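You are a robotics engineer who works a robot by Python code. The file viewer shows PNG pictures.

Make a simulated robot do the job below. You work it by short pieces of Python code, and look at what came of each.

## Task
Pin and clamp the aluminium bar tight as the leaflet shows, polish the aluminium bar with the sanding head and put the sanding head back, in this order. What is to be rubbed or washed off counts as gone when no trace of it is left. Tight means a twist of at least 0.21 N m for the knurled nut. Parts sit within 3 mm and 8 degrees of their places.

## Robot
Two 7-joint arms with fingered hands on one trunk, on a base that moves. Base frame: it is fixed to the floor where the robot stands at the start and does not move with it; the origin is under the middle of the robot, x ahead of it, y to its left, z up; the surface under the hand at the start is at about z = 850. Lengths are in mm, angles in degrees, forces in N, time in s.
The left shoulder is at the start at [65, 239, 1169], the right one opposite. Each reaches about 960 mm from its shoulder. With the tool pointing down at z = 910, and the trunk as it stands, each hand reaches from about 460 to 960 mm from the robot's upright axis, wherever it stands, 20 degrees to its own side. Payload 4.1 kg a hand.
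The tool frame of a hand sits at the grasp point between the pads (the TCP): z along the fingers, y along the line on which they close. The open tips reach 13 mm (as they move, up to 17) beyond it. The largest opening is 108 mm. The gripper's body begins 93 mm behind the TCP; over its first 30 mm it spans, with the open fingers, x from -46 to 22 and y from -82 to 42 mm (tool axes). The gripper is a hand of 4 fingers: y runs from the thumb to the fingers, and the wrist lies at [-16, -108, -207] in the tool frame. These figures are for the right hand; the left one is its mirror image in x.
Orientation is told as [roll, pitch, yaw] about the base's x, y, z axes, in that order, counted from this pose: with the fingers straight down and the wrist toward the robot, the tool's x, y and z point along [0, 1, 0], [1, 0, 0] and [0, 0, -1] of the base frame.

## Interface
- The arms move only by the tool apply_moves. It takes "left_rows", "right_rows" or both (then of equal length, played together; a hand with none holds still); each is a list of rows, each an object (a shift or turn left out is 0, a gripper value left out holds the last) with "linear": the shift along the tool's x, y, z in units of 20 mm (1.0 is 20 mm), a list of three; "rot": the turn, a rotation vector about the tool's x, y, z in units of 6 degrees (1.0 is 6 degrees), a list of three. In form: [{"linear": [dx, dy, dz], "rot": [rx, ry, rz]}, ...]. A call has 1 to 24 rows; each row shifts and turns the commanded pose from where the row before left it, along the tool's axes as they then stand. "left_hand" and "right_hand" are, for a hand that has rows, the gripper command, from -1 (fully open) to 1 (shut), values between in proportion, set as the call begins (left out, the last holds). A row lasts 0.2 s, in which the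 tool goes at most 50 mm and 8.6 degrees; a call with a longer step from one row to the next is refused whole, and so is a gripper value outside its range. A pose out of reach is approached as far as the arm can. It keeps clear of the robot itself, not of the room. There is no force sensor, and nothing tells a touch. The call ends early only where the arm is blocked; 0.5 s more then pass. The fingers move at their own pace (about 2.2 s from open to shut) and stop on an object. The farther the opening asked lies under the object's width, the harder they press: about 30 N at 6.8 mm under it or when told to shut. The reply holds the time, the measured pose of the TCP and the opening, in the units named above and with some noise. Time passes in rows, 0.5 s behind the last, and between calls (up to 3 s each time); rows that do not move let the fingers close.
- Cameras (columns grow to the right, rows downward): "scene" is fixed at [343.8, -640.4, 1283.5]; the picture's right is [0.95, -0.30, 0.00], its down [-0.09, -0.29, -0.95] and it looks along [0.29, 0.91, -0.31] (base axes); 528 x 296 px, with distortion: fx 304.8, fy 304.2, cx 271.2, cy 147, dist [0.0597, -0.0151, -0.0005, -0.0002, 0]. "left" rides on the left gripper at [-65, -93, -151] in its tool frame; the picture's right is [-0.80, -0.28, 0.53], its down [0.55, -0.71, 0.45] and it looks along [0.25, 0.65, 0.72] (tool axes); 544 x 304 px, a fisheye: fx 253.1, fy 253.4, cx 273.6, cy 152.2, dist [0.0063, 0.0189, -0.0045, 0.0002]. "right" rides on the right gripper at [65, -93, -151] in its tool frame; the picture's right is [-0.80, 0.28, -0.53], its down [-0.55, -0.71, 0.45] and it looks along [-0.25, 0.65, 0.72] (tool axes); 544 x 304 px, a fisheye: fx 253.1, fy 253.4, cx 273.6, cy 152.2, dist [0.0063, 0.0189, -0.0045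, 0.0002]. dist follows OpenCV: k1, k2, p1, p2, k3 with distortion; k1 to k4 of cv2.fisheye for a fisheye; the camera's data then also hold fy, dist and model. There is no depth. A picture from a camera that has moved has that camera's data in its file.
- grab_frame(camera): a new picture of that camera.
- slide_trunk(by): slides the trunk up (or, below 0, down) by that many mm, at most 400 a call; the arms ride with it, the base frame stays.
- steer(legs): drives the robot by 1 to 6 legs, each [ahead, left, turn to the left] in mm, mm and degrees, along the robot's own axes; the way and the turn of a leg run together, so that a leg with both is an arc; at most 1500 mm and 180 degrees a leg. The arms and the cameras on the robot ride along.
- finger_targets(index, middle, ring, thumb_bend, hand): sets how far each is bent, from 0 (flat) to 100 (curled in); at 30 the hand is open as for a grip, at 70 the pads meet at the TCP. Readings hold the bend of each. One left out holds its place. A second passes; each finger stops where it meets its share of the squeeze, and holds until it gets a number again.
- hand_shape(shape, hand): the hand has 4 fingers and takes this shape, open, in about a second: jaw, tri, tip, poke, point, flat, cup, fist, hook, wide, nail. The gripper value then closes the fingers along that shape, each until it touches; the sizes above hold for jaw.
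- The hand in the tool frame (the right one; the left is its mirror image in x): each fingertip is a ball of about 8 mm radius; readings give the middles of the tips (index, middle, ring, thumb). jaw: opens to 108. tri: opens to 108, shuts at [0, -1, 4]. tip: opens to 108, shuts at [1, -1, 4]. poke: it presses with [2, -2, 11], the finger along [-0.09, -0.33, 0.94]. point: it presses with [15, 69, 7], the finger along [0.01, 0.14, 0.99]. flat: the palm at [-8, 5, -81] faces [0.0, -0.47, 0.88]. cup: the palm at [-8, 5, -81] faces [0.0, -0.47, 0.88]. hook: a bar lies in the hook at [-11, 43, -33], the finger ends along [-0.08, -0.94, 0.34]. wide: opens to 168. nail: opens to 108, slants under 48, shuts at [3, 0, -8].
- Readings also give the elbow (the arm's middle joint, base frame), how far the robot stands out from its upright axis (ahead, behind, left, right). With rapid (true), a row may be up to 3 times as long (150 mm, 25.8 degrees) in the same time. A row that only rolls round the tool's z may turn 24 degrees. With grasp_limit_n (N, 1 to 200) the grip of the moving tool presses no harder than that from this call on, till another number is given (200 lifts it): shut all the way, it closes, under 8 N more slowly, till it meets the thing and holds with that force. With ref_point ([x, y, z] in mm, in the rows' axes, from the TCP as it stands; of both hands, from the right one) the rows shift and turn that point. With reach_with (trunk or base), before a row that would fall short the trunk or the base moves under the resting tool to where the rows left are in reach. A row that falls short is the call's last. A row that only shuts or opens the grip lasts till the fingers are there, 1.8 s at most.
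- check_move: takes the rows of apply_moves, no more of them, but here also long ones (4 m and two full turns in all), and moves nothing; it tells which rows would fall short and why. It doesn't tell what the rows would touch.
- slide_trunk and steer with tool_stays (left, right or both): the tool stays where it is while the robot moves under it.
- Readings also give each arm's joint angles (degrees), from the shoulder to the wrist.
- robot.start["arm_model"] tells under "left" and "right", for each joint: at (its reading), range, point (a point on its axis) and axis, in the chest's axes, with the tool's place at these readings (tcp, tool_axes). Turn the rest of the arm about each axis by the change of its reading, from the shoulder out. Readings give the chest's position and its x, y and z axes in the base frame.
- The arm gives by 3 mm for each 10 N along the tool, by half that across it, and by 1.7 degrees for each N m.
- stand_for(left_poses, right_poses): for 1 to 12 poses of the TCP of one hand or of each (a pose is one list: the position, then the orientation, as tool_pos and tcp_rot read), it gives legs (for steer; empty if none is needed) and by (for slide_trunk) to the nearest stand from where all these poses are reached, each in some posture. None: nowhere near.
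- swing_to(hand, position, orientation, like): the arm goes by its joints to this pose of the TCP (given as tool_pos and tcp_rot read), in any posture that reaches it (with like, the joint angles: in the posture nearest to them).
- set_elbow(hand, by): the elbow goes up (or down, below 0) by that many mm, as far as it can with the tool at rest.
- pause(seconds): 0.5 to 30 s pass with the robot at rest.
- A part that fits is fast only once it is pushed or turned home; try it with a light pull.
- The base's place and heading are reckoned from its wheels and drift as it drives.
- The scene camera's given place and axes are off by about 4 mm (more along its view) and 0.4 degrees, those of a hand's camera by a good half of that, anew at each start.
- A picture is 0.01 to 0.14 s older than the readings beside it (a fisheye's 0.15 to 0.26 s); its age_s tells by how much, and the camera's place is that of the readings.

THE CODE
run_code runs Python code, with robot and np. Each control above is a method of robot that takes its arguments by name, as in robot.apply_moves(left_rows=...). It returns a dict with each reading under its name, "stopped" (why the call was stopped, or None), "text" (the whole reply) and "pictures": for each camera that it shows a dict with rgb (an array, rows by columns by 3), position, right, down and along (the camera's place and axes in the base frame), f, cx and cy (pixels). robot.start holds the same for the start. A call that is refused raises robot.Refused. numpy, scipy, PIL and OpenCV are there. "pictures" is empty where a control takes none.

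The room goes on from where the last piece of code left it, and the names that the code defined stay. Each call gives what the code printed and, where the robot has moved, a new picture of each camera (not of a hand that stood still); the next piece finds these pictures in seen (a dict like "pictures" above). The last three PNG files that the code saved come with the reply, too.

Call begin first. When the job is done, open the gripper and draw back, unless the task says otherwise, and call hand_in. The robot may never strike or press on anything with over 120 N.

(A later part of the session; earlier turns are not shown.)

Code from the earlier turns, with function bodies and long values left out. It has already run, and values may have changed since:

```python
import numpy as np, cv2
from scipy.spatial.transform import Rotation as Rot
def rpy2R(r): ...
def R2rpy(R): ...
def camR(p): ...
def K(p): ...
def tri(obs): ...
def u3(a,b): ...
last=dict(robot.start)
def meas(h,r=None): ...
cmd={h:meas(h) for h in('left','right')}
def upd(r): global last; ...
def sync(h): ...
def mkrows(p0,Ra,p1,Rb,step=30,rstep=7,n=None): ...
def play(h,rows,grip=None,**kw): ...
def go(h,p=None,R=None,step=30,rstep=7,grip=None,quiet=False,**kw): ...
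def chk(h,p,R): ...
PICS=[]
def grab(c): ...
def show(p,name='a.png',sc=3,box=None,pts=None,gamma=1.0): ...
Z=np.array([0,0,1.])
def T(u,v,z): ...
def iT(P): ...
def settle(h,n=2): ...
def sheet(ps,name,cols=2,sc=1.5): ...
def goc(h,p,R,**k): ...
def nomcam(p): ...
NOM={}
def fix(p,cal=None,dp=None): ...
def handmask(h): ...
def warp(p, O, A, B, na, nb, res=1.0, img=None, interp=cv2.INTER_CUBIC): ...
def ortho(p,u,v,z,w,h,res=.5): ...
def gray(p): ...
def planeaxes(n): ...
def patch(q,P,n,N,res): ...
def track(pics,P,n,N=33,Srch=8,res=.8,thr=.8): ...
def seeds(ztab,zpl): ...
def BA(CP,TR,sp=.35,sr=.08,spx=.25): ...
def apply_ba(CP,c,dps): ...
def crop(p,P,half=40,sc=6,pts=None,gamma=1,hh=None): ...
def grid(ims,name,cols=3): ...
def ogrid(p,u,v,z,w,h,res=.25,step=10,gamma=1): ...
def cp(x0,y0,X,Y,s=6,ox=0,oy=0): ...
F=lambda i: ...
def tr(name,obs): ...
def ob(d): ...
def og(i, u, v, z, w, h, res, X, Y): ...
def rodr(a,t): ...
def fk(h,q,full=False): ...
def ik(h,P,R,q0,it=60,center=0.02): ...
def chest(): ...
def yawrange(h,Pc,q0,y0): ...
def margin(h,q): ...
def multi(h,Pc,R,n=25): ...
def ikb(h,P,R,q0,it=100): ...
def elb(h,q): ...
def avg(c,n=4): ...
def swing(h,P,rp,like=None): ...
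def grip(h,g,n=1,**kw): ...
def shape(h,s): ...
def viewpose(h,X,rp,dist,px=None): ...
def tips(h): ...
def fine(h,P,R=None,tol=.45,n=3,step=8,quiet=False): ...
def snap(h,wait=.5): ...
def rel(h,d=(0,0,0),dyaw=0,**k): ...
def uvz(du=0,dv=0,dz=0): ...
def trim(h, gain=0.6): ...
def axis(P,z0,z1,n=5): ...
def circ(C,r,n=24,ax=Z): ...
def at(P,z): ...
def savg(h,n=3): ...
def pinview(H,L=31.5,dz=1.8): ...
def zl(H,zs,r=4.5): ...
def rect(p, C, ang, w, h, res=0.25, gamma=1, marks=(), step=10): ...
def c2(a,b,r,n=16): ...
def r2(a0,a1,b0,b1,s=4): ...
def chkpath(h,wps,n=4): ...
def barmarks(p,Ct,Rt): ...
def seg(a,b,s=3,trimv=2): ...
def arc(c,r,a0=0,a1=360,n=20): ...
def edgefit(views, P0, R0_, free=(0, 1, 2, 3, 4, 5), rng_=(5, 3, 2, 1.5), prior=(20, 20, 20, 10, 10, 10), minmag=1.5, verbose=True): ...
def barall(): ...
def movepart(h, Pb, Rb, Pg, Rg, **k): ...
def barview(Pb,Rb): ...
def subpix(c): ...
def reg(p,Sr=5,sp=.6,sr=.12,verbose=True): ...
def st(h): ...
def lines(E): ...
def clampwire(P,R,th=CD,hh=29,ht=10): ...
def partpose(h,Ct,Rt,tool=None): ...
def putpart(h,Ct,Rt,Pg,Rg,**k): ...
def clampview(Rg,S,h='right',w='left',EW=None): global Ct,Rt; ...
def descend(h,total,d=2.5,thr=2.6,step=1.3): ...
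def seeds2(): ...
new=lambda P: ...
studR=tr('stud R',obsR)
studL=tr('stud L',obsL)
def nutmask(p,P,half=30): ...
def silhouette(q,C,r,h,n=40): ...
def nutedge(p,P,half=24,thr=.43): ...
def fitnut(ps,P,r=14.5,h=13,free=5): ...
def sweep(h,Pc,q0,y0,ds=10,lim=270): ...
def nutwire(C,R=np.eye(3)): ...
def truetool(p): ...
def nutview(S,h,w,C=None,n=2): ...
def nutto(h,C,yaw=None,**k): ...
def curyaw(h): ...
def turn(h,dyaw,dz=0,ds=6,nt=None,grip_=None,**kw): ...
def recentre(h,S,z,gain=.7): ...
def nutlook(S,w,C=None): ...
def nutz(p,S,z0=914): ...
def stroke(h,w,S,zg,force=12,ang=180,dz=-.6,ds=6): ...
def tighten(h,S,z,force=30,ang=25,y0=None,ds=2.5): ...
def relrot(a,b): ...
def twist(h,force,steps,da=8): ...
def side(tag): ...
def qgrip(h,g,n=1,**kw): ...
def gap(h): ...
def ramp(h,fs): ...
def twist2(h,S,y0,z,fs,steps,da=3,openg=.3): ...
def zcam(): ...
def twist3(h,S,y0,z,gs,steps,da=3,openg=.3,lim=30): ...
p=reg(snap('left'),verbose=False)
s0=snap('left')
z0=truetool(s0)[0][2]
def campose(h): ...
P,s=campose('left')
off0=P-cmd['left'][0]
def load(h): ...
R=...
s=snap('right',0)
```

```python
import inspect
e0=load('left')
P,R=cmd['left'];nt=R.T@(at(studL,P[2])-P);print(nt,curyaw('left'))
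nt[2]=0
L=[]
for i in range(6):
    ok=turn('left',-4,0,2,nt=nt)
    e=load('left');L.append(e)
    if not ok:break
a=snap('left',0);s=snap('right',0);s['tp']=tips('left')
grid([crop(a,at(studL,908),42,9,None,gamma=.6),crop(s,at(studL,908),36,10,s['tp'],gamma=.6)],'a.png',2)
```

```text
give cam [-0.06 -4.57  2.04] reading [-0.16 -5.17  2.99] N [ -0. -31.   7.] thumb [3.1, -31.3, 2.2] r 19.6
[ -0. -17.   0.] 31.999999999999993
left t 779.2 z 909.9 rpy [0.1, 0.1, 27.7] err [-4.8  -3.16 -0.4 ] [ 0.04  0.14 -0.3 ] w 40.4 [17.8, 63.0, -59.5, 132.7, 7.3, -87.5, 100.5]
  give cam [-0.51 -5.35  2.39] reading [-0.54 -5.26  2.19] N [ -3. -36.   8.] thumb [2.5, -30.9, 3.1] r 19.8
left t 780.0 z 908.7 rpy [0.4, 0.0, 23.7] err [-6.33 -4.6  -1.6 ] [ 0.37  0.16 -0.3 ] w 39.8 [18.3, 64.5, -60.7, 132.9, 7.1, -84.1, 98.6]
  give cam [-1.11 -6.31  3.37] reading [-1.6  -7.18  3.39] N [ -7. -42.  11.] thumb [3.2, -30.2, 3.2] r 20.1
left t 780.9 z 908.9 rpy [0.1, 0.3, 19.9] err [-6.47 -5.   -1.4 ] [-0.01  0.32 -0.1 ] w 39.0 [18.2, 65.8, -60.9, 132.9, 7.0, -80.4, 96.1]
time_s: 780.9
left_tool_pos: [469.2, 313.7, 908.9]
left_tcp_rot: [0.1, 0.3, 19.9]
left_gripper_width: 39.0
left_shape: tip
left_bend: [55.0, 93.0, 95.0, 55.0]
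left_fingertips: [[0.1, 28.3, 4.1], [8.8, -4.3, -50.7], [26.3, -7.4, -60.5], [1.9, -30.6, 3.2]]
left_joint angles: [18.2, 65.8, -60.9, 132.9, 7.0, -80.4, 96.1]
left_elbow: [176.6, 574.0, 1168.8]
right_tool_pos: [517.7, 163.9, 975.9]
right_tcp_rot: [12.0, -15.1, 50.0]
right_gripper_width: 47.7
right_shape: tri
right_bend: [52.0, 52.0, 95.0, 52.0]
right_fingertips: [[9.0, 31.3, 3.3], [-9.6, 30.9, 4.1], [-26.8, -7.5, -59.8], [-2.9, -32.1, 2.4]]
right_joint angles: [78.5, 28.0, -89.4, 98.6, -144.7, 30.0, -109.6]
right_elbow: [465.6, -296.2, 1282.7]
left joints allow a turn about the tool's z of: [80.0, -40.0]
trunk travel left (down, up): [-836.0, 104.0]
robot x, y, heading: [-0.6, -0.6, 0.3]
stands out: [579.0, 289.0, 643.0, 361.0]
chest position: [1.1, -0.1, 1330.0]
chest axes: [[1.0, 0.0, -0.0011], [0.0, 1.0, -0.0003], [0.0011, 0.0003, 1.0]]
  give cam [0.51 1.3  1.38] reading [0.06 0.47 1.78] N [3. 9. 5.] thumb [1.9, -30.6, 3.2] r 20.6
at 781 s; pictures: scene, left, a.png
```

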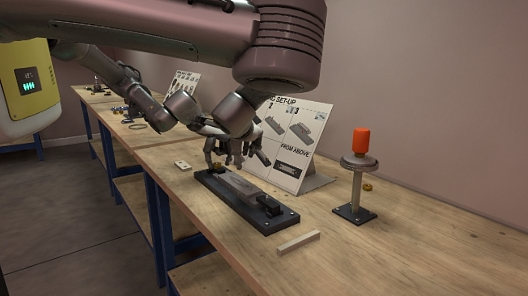

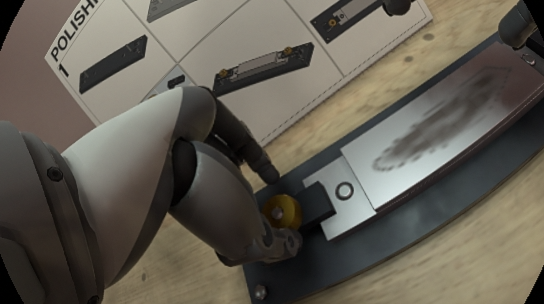

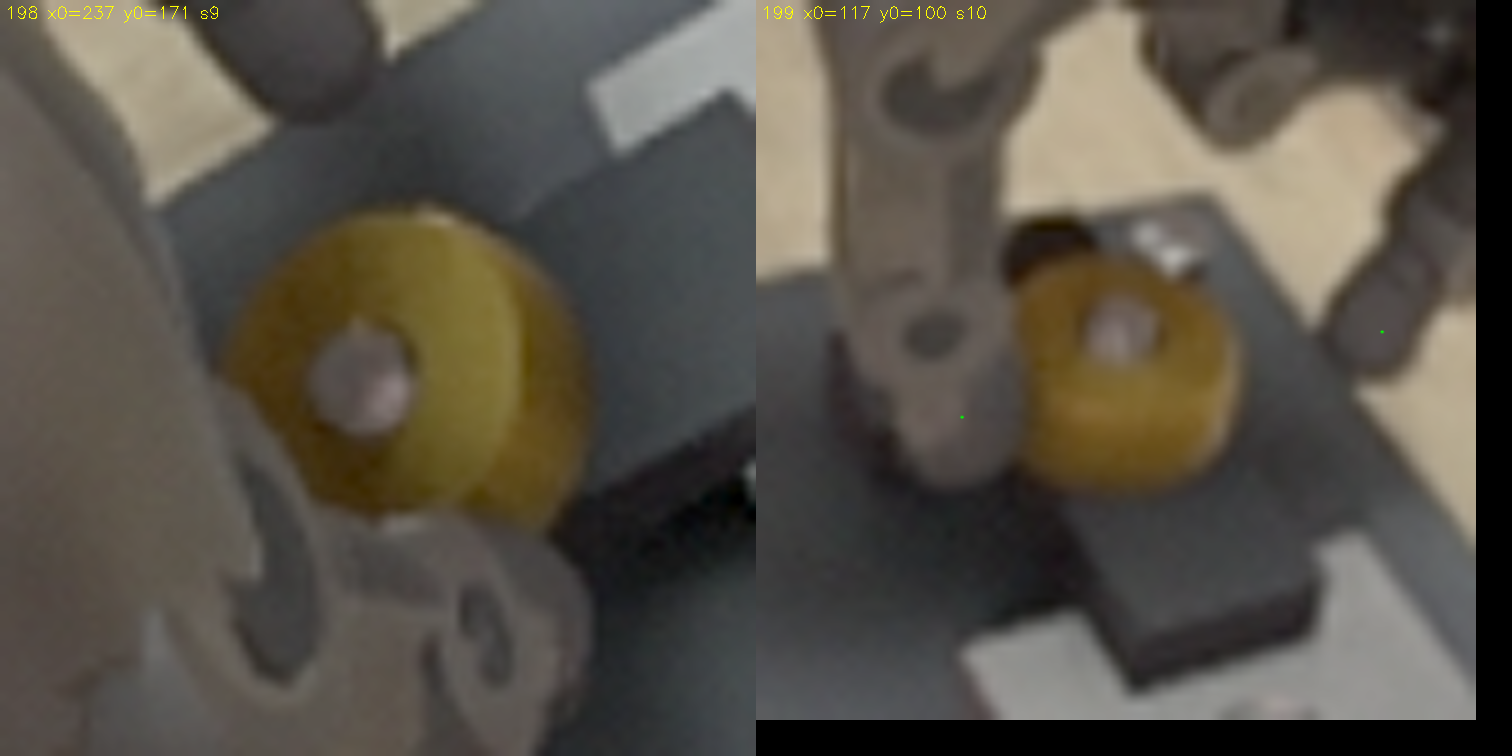

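```python
cmd['left']=(np.array([469.2,313.7,908.9])+[6.47,5.0,1.4],rpy2R([0,0,20]))
def torque(h):
    S=studL if h=='left' else studR
    P,s=campose(h);R=cmd[h][1];out=[]
    for Q in (P,meas(h)[0]):
        e=Q-cmd[h][0]-off0;F=-e[:2]*6.7
        th=(P+R@np.array(last[h+'_fingertips'][3])-S)[:2];n=th/np.linalg.norm(th)
        out.append((round(float(-(F@n)),1),round(float(-(n[0]*F[1]-n[1]*F[0])*.015),3)))
    print('  (normal N, cw twist Nm) cam/read',out,'thumb',last[h+'_fingertips'][3],'r',round(np.linalg.norm(th),1))
def drag(h,S,dy):
    P,R=cmd[h];C=at(S,P[2]);rows=[];P0,R0=P,R
    for i in (1,2):
        M=Rot.from_euler('z',dy*i/2,degrees=True).as_matrix();P1=C+M@(P0-C);R1=M@R0
        rows+=mkrows(P,R,P1,R1,n=1);P,R=P1,R1
    r=play(h,rows,None);cmd[h]=(P,R)
    print(last['time_s'],'stopped',r['stopped'],'err',meas(h)[0]-P,last[h+'_tcp_rot'])
torque('left')
for i in range(2):
    drag('left',studL,-4);torque('left')
```

```text
(normal N, cw twist Nm) cam/read [(43.5, 0.193), (49.2, 0.24)] thumb [1.9, -30.6, 3.2] r 20.5
781.7 stopped None err [-6.24 -5.27 -1.6 ] [0.3, 0.2, 16.1]
  (normal N, cw twist Nm) cam/read [(46.4, 0.226), (47.5, 0.305)] thumb [1.9, -30.6, 3.2] r 20.9
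782.5 stopped None err [-6.72 -4.42  0.4 ] [-0.1, 0.3, 12.1]
  (normal N, cw twist Nm) cam/read [(48.4, 0.311), (48.8, 0.214)] thumb [1.9, -30.6, 3.2] r 21.0
at 782 s; pictures: scene, left
```

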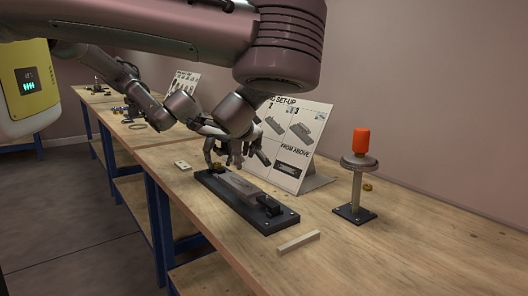

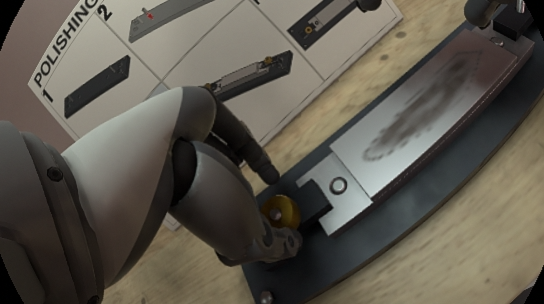

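```python
for i in range(4):
    drag('left',studL,-4);torque('left')
a=snap('left',0);s=snap('right',0);s['tp']=tips('left')
grid([crop(a,at(studL,908),42,9,None,gamma=.6),crop(s,at(studL,908),36,10,s['tp'],gamma=.6)],'a.png',2)
```

```text
783.1 stopped None err [-5.83 -5.25 -0.8 ] [-0.1, 0.3, 8.3]
  (normal N, cw twist Nm) cam/read [(42.7, 0.304), (43.0, 0.368)] thumb [1.9, -30.6, 3.2] r 20.2
783.7 stopped None err [-7.15 -3.17 -0.5 ] [0.1, 0.6, 4.2]
  (normal N, cw twist Nm) cam/read [(49.6, 0.347), (48.1, 0.161)] thumb [1.9, -30.6, 3.2] r 21.1
784.6 stopped None err [-8.2  -2.59 -1.3 ] [0.0, 0.2, 0.4]
  (normal N, cw twist Nm) cam/read [(47.4, 0.285), (53.3, 0.173)] thumb [1.9, -30.6, 3.2] r 20.9
785.2 stopped None err [-7.46 -4.9  -1.2 ] [0.2, 0.5, -3.7]
  (normal N, cw twist Nm) cam/read [(48.7, 0.356), (49.1, 0.423)] thumb [1.9, -30.6, 3.2] r 20.9
at 785 s; pictures: scene, left, a.png
```

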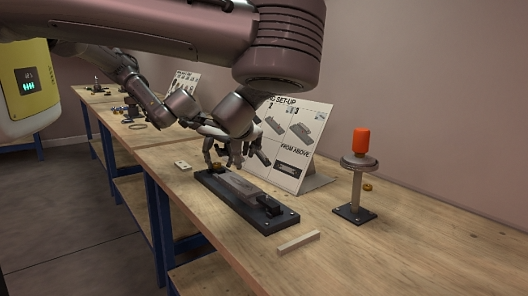

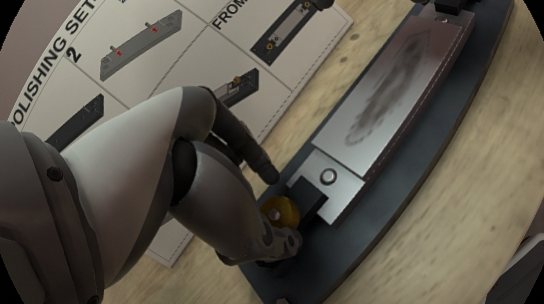

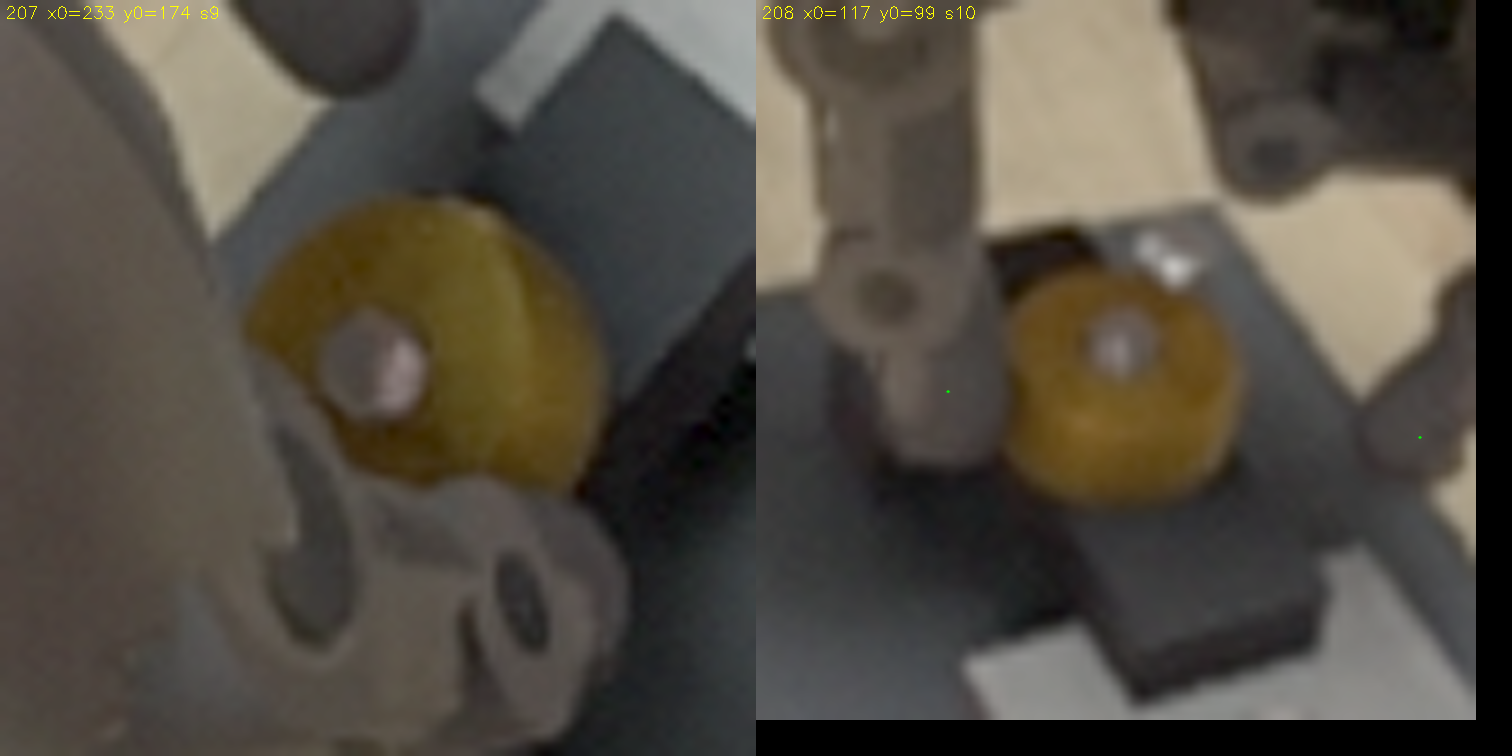

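```python
Pl,_=campose('left');el=Pl-cmd['left'][0];thl=(Pl+cmd['left'][1]@np.array(last['left_fingertips'][3])-studL)[:2]
P,R=cmd['left']
play('left',mkrows(P,R,P-R[:,1]*8,R,n=2),None);cmd['left']=(P-R[:,1]*8,R)
print(campose('left')[0]-cmd['left'][0],meas('left')[0]-cmd['left'][0])
P,R=cmd['left'];go('left',P-R[:,1]*6,R,step=3)
Pf,_=campose('left');ef=Pf-cmd['left'][0];print('loaded',el,'free',ef,meas('left')[0]-cmd['left'][0])
F=-(el-ef)[:2]*6.7;n=thl/np.linalg.norm(thl);print('normal',-(F@n),'twist',-(n[0]*F[1]-n[1]*F[0])*.015)
```

```text
[-4.83 -3.45 -2.17] [-4.47 -2.46 -1.2 ]
left t 787.0 at [459.5 310.6 908.7] rpy [ 0.3  0.2 -3.9] err [-3.19 -2.08 -1.6 ] [0.31 0.18 0.1 ] w 35.8
loaded [-7.54 -4.29 -1.34] free [-2.79 -2.39 -2.09] [-3.19 -2.08 -1.6 ]
normal 32.657243575315555 twist 0.1574737121186445
at 787 s; pictures: scene, left
```

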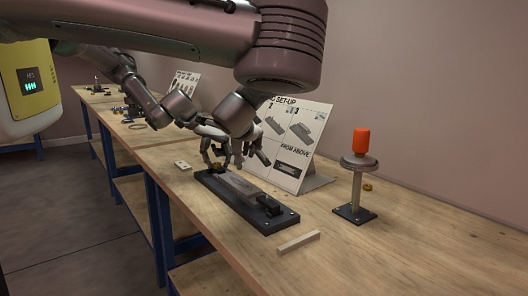

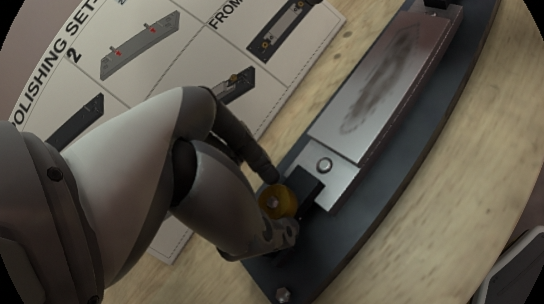

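```python
def settle(h):
    p=reg(snap(h),verbose=False);cmd[h]=truetool(p)
settle('left');print(cmd['left'][0],R2rpy(cmd['left'][1]),studL)
go('left',at(studL,910.8),[0,0,32],step=3,rstep=6)
settle('left');print(cmd['left'][0],R2rpy(cmd['left'][1]),last['left_fingertips'])
```

```text
[460.43 310.76 908.39] [ 0.32  0.12 -3.95] [459.69 312.88 915.44]
left t 789.1 at [461.4 313.6 910.7] rpy [-0.2 -0.1 31.7] err [ 1.71  0.72 -0.1 ] [-0.12 -0.19 -0.3 ] w 40.2
[461.46 314.72 911.6 ] [-0.17 -0.05 31.67] [[0.1, 28.3, 4.1], [8.8, -4.3, -50.7], [26.3, -7.4, -60.5], [2.3, -28.3, 2.5]]
at 790 s; pictures: scene, left
```

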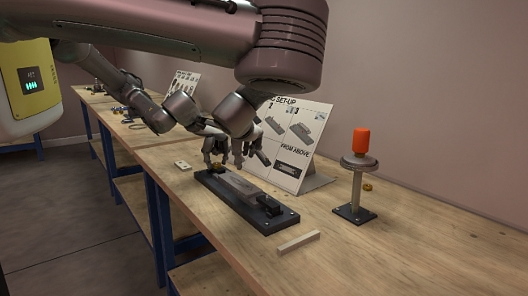

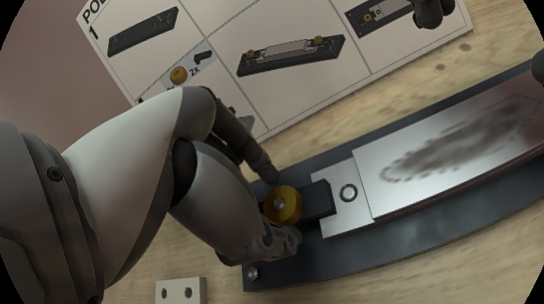

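```python
def thumbdrag(h,S,z,push=17,ang=28,og=-.1):
    y=curyaw(h);R=rpy2R([0,0,y]);go(h,at(S,z),R,step=3,quiet=True)
    P=at(S,z)+R[:,1]*push;play(h,mkrows(*cmd[h],P,R,n=6),None);cmd[h]=(P,R)
    P0,R0=P,R;C=at(S,z);rows=[];n=int(ang/2)
    for i in range(1,n+1):
        M=Rot.from_euler('z',-ang*i/n,degrees=True).as_matrix();P1=C+M@(P0-C);R1=M@R0
        rows+=mkrows(P,R,P1,R1,n=1);P,R=P1,R1
    r=play(h,rows,None);cmd[h]=(P,R);print('stopped',r['stopped'],'err',meas(h)[0]-P,last[h+'_fingertips'])
    a=savg(h,2);tp=np.array(last[h+'_fingertips'][3]);m0=meas(h)
    w='right' if h=='left' else 'left';s=snap(w,0);s['tp']=tips(h)
    qgrip(h,og);upd(robot.pause(seconds=.7));b=savg(h,2);d=relrot(a,b);m1=meas(h)
    a2=dict(a);a2['dp']=np.zeros(6);reg(a2,sp=3,sr=1,verbose=False,Sr=8);Pa,Ra=truetool(a2)
    th=(Pa+Ra@tp-S)[:2];nn=th/np.linalg.norm(th)
    for nm,e in (('cam',d[:3]),('read',m1[0]-m0[0])):
        F=e[:2]*6.7;print(nm,e,'normal',round(-(F@nn),1),'twist',round(-(nn[0]*F[1]-nn[1]*F[0])*.015,3))
    print('rot',d[3:],'r',np.linalg.norm(th),last[h+'_fingertips'])
    grid([crop(a,at(S,908),42,9,None,gamma=.6),crop(s,at(S,908),36,10,s['tp'],gamma=.6)],'a.png',2)
thumbdrag('left',studL,910.8)
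```

```text
stopped None err [-8.26 -3.37 -0.1 ] [[0.1, 28.3, 4.1], [8.8, -4.3, -50.7], [26.3, -7.4, -60.5], [1.7, -30.3, 3.0]]
cam [5.14 2.34 0.2 ] normal 36.5 twist 0.15
read [6.8 2.3 0.9] normal 47.4 twist 0.12
rot [ 0.2  -0.54 -0.06] r 20.539786384615773 [[0.0, 36.6, 4.1], [8.8, -4.3, -50.7], [26.3, -7.4, -60.5], [5.1, -36.1, 3.0]]
at 798 s; pictures: scene, left, a.png
```

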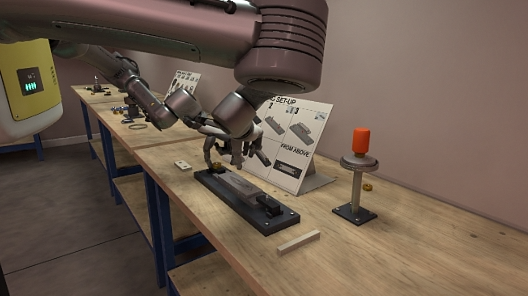

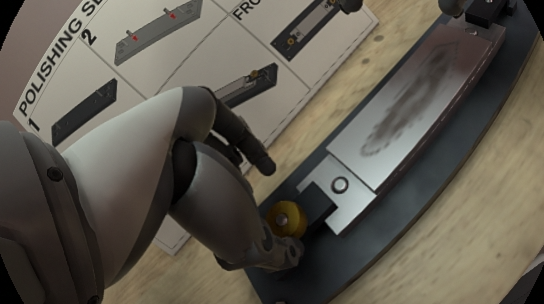

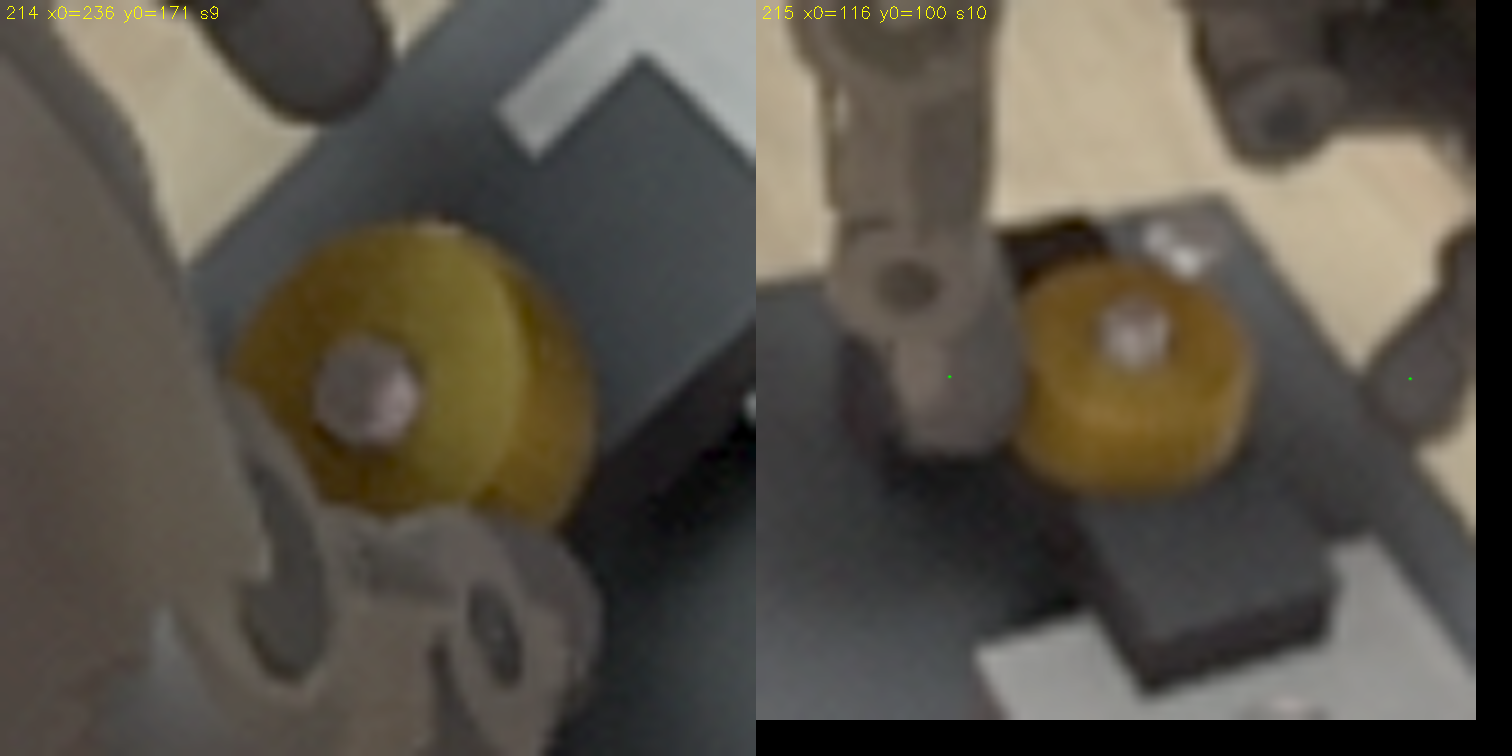

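```python
h='left'
def cpose(h):
    s=savg(h,2);s['dp']=np.zeros(6);reg(s,sp=3,sr=1,verbose=False,Sr=8);return truetool(s)
Pf,Rf=cpose(h);print('open',Pf,meas(h)[0],cmd[h][0])
qgrip(h,.25);upd(robot.pause(seconds=.7))
P0,R0=cpose(h);print('pressed',P0-Pf,last['left_fingertips'][3],'thumb z',(P0+R0@np.array(last['left_fingertips'][3]))[2])
for i in range(3):
    P,R=cmd[h];play(h,mkrows(P,R,P-Z*2.5,R,n=2),None);cmd[h]=(P-Z*2.5,R)
    P1,R1=cpose(h);print('cmd down',2.5*(i+1),'moved',P1-P0,last['left_fingertips'][3],'thumb z',(P1+R1@np.array(last['left_fingertips'][3]))[2],'read',meas(h)[0]-cmd[h][0])
qgrip(h,-.3);upd(robot.pause(seconds=.7));P2,R2=cpose(h);print('release',P2-P1,last['left_fingertips'][3],meas(h)[0]-cmd[h][0])
```

```text
open [475.13 312.52 911.06] [474.9 312.7 911.8] [476.66 313.97 910.8 ]
pressed [-3.1   1.44 -0.21] [3.2, -31.6, 2.7] thumb z 908.2212883401927
cmd down 2.5 moved [-1.92  0.68 -2.78] [3.5, -31.5, 2.6] thumb z 905.5768088155672 read [-6.36  2.13  0.1 ]
cmd down 5.0 moved [ 3.71  1.03 -2.5 ] [2.9, -34.3, 2.9] thumb z 905.5524198804134 read [-1.56  0.23  4.2 ]
cmd down 7.5 moved [ 3.63  0.28 -3.44] [3.1, -34.6, 3.5] thumb z 904.0019780198588 read [-1.36  0.83  5.  ]
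release [ 1.27 -0.18 -4.09] [5.5, -42.7, 2.6] [0.44 0.13 1.5 ]
at 808 s; pictures: scene, left
```

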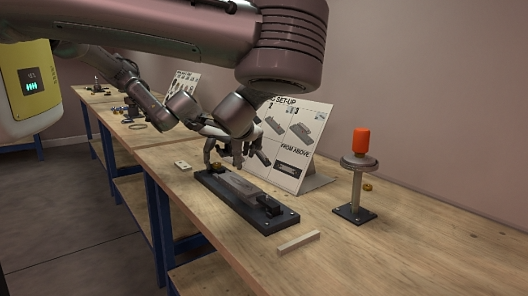

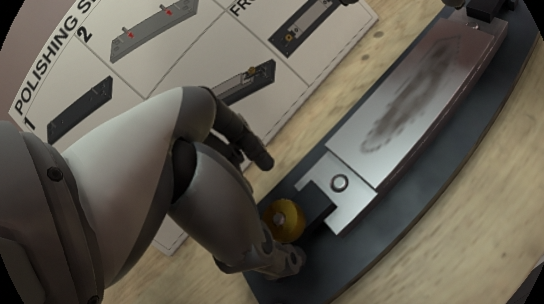

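```python
ims=[]
for i in range(217,223):
    p=PICS[i];P,R=truetool(p);pm,Rm=p['poses']['left'];tp=(p['tips']['left']-pm)@Rm
    th=P+R@tp[3]
    pts=np.r_[circ(at(studL,911.6),14.3,24),circ(at(studL,900),15,24),[th]]
    ims.append(crop(p,at(studL,905)-[8,0,0],40,8,pts,gamma=.6))
grid(ims,'a.png',3)
```

```text
at 808 s; pictures: a.png
```

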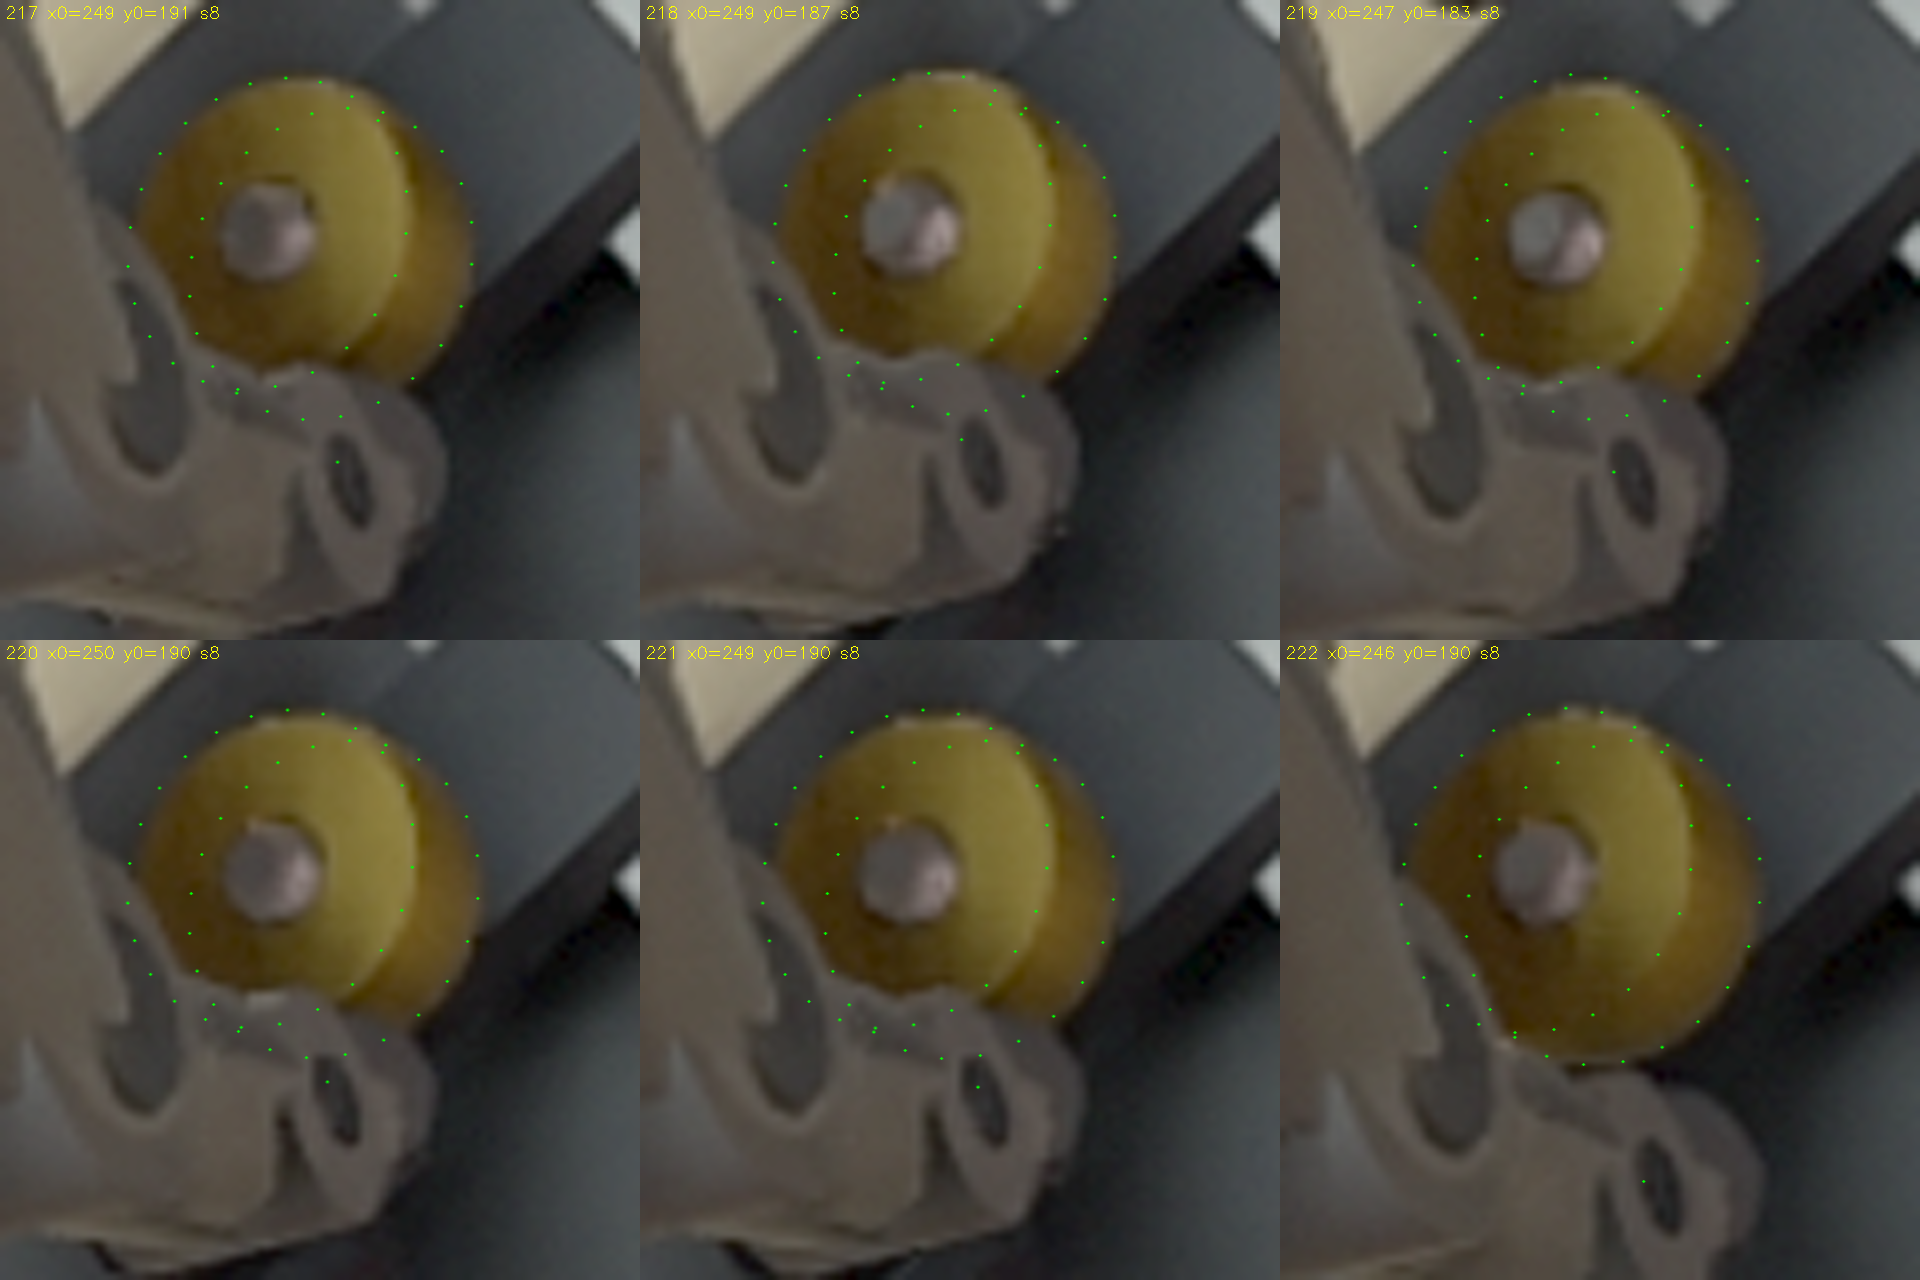

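```python
h='left'
cmd[h]=cpose(h)
go(h,cmd[h][0]+Z*7,step=3,quiet=True)
go(h,at(studL,911.5),[0,0,20],step=4,quiet=True)
cmd[h]=cpose(h);print(cmd[h][0]-at(studL,911.5))
go(h,at(studL,911.3)-rpy2R([0,0,20])@np.array([.8,0,0]),[0,0,20],step=2,quiet=True)
Pf,Rf=cpose(h);print('free',Pf-at(studL,0))
for g in (.3,.42,.47,.52):
    qgrip(h,g,grasp_limit_n=30);upd(robot.pause(seconds=.7));print(g,'gap',gap(h),'w',last[h+'_gripper_width'])
P0,R0=cpose(h);print('pinched',P0-Pf,last['left_fingertips'])
for i in range(4):
    P,R=cmd[h];play(h,mkrows(P,R,P+Z*1.5,R,n=1),None);cmd[h]=(P+Z*1.5,R)
    P1,R1=cpose(h);print('cmd up',1.5*(i+1),'moved',P1-P0,'gap',gap(h),last['left_fingertips'][0],last['left_fingertips'][3])
qgrip(h,.25);upd(robot.pause(seconds=.7));P2,R2=cpose(h);print('release',P2-P1)
```

```text
[-1.58 -0.06 -0.71]
free [  1.36  -0.46 911.42]
0.3 gap 55.0 w 36.8
0.42 gap 46.9 w 32.0
0.47 gap 45.7 w 29.7
0.52 gap 40.9 w 26.9
pinched [-0.87 -0.25  0.16] [[-0.5, 19.1, 4.6], [9.7, -3.2, -63.4], [27.1, -4.0, -70.6], [0.7, -21.8, 2.9]]
cmd up 1.5 moved [-10.52   5.15   2.12] gap 43.4 [-0.1, 20.3, 4.1] [1.0, -23.1, 2.7]
cmd up 3.0 moved [-9.29  5.54  3.59] gap 41.6 [-1.1, 19.0, 3.5] [1.3, -22.6, 3.4]
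cmd up 4.5 moved [-9.1   5.11  7.27] gap 39.6 [-0.4, 18.0, 3.8] [0.8, -21.6, 3.1]
cmd up 6.0 moved [-9.58  5.58  6.48] gap 39.8 [-0.4, 18.2, 4.7] [0.8, -21.6, 3.1]
release [ 0.4   0.2  -0.45]
at 827 s; pictures: scene, left
```

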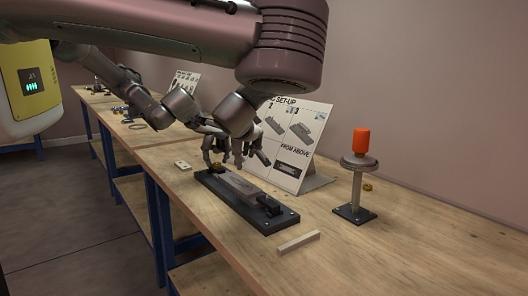

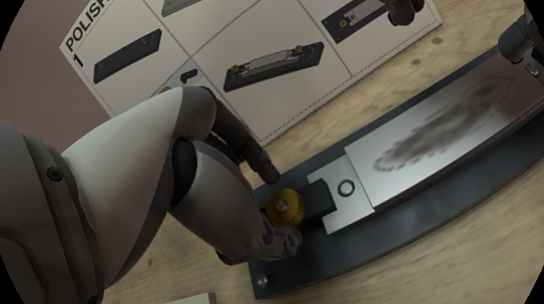

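```python
for i in range(len(PICS)-10,len(PICS)):
    p=PICS[i]
    if p.get('cam')=='left' and 'dp' in p: print(i,truetool(p)[0]-at(studL,0),p['poses']['left'][0]-at(studL,0),p['dp'],p['w'])
print(cmd['left'][0]-at(studL,0))
```

```text
222 [ 17.24   1.17 903.32] [ 17.41   1.22 904.8 ] [ 1.48 -1.47 -1.34 -0.31 -0.13 -1.83] 69.6
223 [ 17.29   1.08 903.4 ] [ 17.51   1.22 904.7 ] [ 1.43 -1.56 -1.21 -0.28 -0.14 -1.84] 69.6
224 [ -1.58  -0.06 910.79] [ -1.29  -0.48 911.2 ] [ 1.01 -0.55  0.01  0.09 -0.64 -1.8 ] 69.6
225 [  1.36  -0.46 911.42] [  1.91  -0.48 912.7 ] [ 1.56 -0.98 -1.25 -0.07 -0.48 -1.89] 69.6
226 [  0.5   -0.72 911.58] [  1.61  -1.08 912.7 ] [ 1.1  -0.88 -1.14 -0.04 -0.54 -1.83] 26.8
227 [-10.03   4.44 913.7 ] [  0.41  -1.08 913.8 ] [0. 0. 0. 0. 0. 0.] 25.3
228 [ -8.79   4.82 915.17] [  1.91  -1.38 915.4 ] [0. 0. 0. 0. 0. 0.] 26.0
229 [ -8.6    4.39 918.85] [  2.31  -1.78 919.2 ] [0. 0. 0. 0. 0. 0.] 25.2
230 [ -9.09   4.87 918.06] [  1.81  -0.08 917.5 ] [0. 0. 0. 0. 0. 0.] 24.0
231 [ -8.68   5.07 917.61] [  2.21   0.12 917.  ] [0. 0. 0. 0. 0. 0.] 41.5
[  0.32  -0.73 917.3 ]
at 827 s; pictures: none, as the robot has not moved
```

```python
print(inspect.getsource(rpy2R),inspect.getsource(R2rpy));print(R0)
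import types
used=set()
for k,v in list(globals().items()):
    if isinstance(v,types.FunctionType) and v.__globals__ is globals():
        def names(c):
            s=set()
            import dis
            for ins in dis.get_instructions(c):
                if ins.opname=='LOAD_GLOBAL': s.add(ins.argval)
            for cc in c.co_consts:
                if isinstance(cc,types.CodeType): s|=names(cc)
            return s
        used|={n for n in names(v.__code__) if n in globals() and not callable(globals()[n]) and not isinstance(globals()[n],types.ModuleType)}
print(sorted(used))
```

```text
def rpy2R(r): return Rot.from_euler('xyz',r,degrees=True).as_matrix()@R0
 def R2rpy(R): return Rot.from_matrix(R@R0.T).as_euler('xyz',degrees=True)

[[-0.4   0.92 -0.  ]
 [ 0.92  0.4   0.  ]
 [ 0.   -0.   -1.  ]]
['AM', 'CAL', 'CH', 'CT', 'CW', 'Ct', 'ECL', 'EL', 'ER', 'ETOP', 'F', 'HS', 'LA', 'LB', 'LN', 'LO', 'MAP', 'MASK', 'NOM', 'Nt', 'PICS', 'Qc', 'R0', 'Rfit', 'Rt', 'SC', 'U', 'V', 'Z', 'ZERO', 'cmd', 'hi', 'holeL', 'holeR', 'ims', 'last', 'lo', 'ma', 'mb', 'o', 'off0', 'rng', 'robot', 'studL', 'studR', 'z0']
at 827 s; pictures: none, as the robot has not moved
```

```python
R0=np.array([[0,1,0],[1,0,0],[0,0,-1.]])
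import dis
def gnames(c):
    s={i.argval for i in dis.get_instructions(c) if i.opname=='LOAD_GLOBAL'}
    for cc in c.co_consts:
        if isinstance(cc,types.CodeType): s|=gnames(cc)
    return s
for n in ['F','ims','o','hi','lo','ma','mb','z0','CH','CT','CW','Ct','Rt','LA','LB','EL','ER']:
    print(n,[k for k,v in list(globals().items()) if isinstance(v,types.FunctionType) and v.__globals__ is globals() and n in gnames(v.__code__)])
def refit(p,h):
    t,Rc=NOM[h];Rm=Rot.from_matrix(camR(p)@Rc.T).as_matrix()
    p['tool']=((p['poses'][h][0]+p['position']-Rm@t)/2,Rm);p['dp']=np.zeros(6);reg(p,sp=3,sr=1,verbose=False,Sr=8);return truetool(p)
for i in range(217,232):
    P_,R_=refit(PICS[i],'left');print(i,P_-at(studL,0),R2rpy(R_),PICS[i]['w'])
print(last['left_tcp_rot'])
```

```text
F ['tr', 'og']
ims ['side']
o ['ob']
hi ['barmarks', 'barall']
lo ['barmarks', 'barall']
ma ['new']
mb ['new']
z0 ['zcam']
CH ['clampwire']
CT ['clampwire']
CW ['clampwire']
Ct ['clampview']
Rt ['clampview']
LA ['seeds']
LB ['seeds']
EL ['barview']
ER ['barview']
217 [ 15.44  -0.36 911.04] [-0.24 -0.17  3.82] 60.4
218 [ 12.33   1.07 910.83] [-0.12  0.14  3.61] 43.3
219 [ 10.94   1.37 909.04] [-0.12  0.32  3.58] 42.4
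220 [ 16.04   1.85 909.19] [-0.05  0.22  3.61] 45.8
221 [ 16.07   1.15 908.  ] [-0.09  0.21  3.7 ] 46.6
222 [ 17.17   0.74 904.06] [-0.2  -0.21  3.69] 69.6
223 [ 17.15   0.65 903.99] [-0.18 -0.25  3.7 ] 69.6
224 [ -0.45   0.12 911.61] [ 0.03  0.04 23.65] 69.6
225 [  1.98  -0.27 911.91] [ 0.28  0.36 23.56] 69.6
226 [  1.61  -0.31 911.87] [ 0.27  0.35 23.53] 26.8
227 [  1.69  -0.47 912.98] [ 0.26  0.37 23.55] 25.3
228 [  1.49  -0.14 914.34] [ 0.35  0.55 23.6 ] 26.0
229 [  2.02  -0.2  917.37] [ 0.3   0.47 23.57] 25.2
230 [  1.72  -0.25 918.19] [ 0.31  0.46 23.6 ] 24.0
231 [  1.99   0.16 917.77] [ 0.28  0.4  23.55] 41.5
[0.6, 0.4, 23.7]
at 827 s; pictures: none, as the robot has not moved
```

```python
def thumbtest(h,S,z,yaw,push,ang=0,up=0,og=-.45,g0=.25):
    cmd[h]=cpose(h);R=rpy2R([0,0,yaw])
    go(h,at(S,max(z,cmd[h][0][2])),R,step=4,quiet=True);go(h,at(S,z),R,step=3,quiet=True,grip=g0,grasp_limit_n=200)
    cmd[h]=cpose(h);P=at(S,z)+R[:,1]*push;rows=mkrows(*cmd[h],P,R,n=6)
    Pa,Ra=P,R;C=at(S,z);n=int(max(abs(ang)/2,abs(up)/1))
    for i in range(1,n+1):
        M=Rot.from_euler('z',-ang*i/n,degrees=True).as_matrix();P1=C+M@(Pa-C)+Z*up*i/n;R1=M@Ra
        rows+=mkrows(P,R,P1,R1,n=1);P,R=P1,R1
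    r=play(h,rows,None);cmd[h]=(P,R)
    Pa,Ra=cpose(h);tp=np.array(last[h+'_fingertips'][3]);m0=meas(h)[0]
    qgrip(h,og);upd(robot.pause(seconds=.7));Pb,Rb=cpose(h);m1=meas(h)[0]
    th=Pa+Ra@tp-at(S,0);nn=th[:2]/np.linalg.norm(th[:2])
    print('push',push,'ang',ang,'up',up,'stopped',r['stopped'],'thumb r',np.linalg.norm(th[:2]).round(1),'z',th[2].round(1),tp,'rot',np.degrees(Rot.from_matrix(Rb@Ra.T).as_rotvec()))
    for nm,e in (('cam',Pb-Pa),('read',m1-m0)):
        Fo=e*[6.7,6.7,3.3];print('   ',nm,e,'normal',round(-(Fo[:2]@nn),1),'twist',round(-(nn[0]*Fo[1]-nn[1]*Fo[0])*.015,3),'up N',Fo[2].round(1))
h='left'
thumbtest(h,studL,911,32,12,ang=28)
thumbtest(h,studL,910.3,20,12,up=4)
thumbtest(h,studL,911,32,17,ang=28)
```

```text
push 12 ang 28 up 0 stopped None thumb r 20.5 z 905.8 [  2.4 -28.9   3. ] rot [ 0.17 -0.2  -0.13]
    cam [3.17 2.61 0.74] normal 22.5 twist 0.238 up N 2.5
    read [3.6 1.8 0.3] normal 25.0 twist 0.153 up N 1.0
push 12 ang 0 up 4 stopped None thumb r 21.3 z 907.0 [  3.2 -31.2   3.5] rot [ 0.04 -0.14  0.01]
    cam [2.22 0.64 1.76] normal 15.4 twist 0.028 up N 5.8
    read [2.8 1.6 2.2] normal 20.2 twist 0.114 up N 7.3
push 17 ang 28 up 0 stopped None thumb r 20.6 z 906.3 [  2.4 -30.1   3. ] rot [ 0.27 -0.46 -0.16]
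    cam [6.31 3.13 0.68] normal 43.8 twist 0.262 up N 2.3
    read [5.9 2.8 0.4] normal 40.9 twist 0.232 up N 1.3
at 857 s; pictures: scene, left
```

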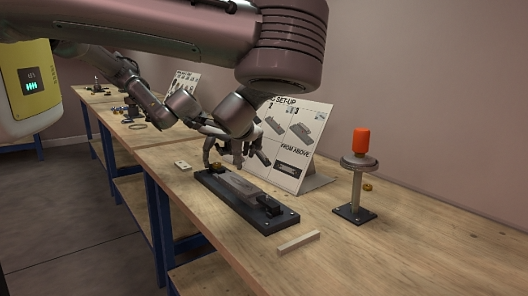

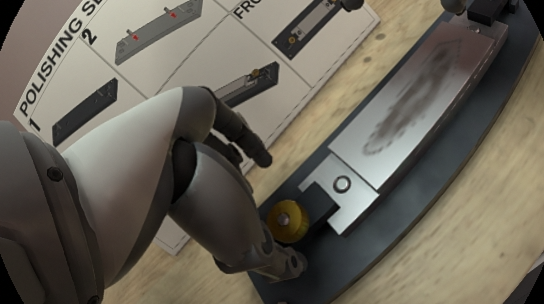

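```python
for k in range(4):
    thumbtest('left',studL,912,47,16,ang=32+4*k)
b=nutlook(studL,'right');print(nutz(b,studL))
```

```text
push 16 ang 32 up 0 stopped None thumb r 20.0 z 907.4 [  2.2 -29.3   2.6] rot [ 0.41 -0.6  -0.11]
    cam [5.63 5.27 0.45] normal 47.5 twist 0.306 up N 1.5
    read [8.6 4.9 0.8] normal 65.3 twist 0.17 up N 2.6
push 16 ang 36 up 0 stopped None thumb r 19.9 z 907.1 [  2.3 -28.7   3.4] rot [ 0.33 -0.43 -0.26]
    cam [5.65 5.41 0.67] normal 48.5 twist 0.299 up N 2.2
    read [ 6.   5.2 -0.3] normal 50.1 twist 0.266 up N -1.0
push 16 ang 40 up 0 stopped None thumb r 20.9 z 907.5 [  1.5 -29.3   2.7] rot [ 0.34 -0.35 -0.3 ]
    cam [6.1  5.93 0.65] normal 51.3 twist 0.371 up N 2.1
    read [ 3.7  6.2 -1.5] normal 36.7 twist 0.473 up N -4.9
push 16 ang 44 up 0 stopped None thumb r 20.4 z 907.4 [  2.  -30.1   3. ] rot [ 0.29 -0.55 -0.34]
    cam [6.6  3.25 0.52] normal 46.9 twist 0.227 up N 1.7
    read [ 7.4  3.2 -0.2] normal 52.2 twist 0.21 up N -0.7
911.81
at 911 s; pictures: scene, left
```

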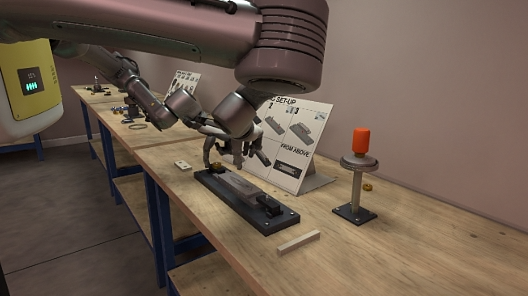

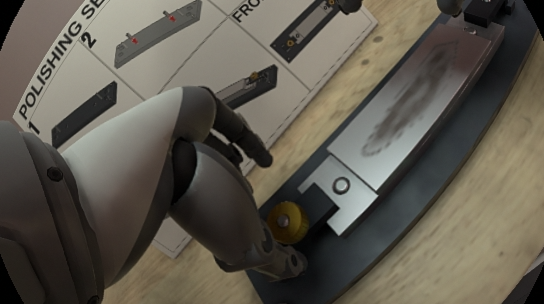

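```python
cmd['left']=cpose('left')
rel('left',(0,0,70),step=12)
go('left',T(520,200,1030),[0,0,10],step=20,grip=.15)
print(robot.start['stands out'],last['stands out'])
```

```text
left t 913.2 at [475.7 313.7 982. ] rpy [-0.1 -0.5  3.2] err [-0.56  0.71  1.04] [0.02 0.11 0.06] w 80.7
left t 915.6 at [ 435.4  350.9 1023.9] rpy [ 0.3 -0.1  9. ] err [ 6.97 -5.26 -6.1 ] [ 0.31 -0.05 -1.  ] w 45.1
[719.0, 289.0, 695.0, 360.0] [579.0, 289.0, 403.0, 360.0]
at 916 s; pictures: scene, left
```

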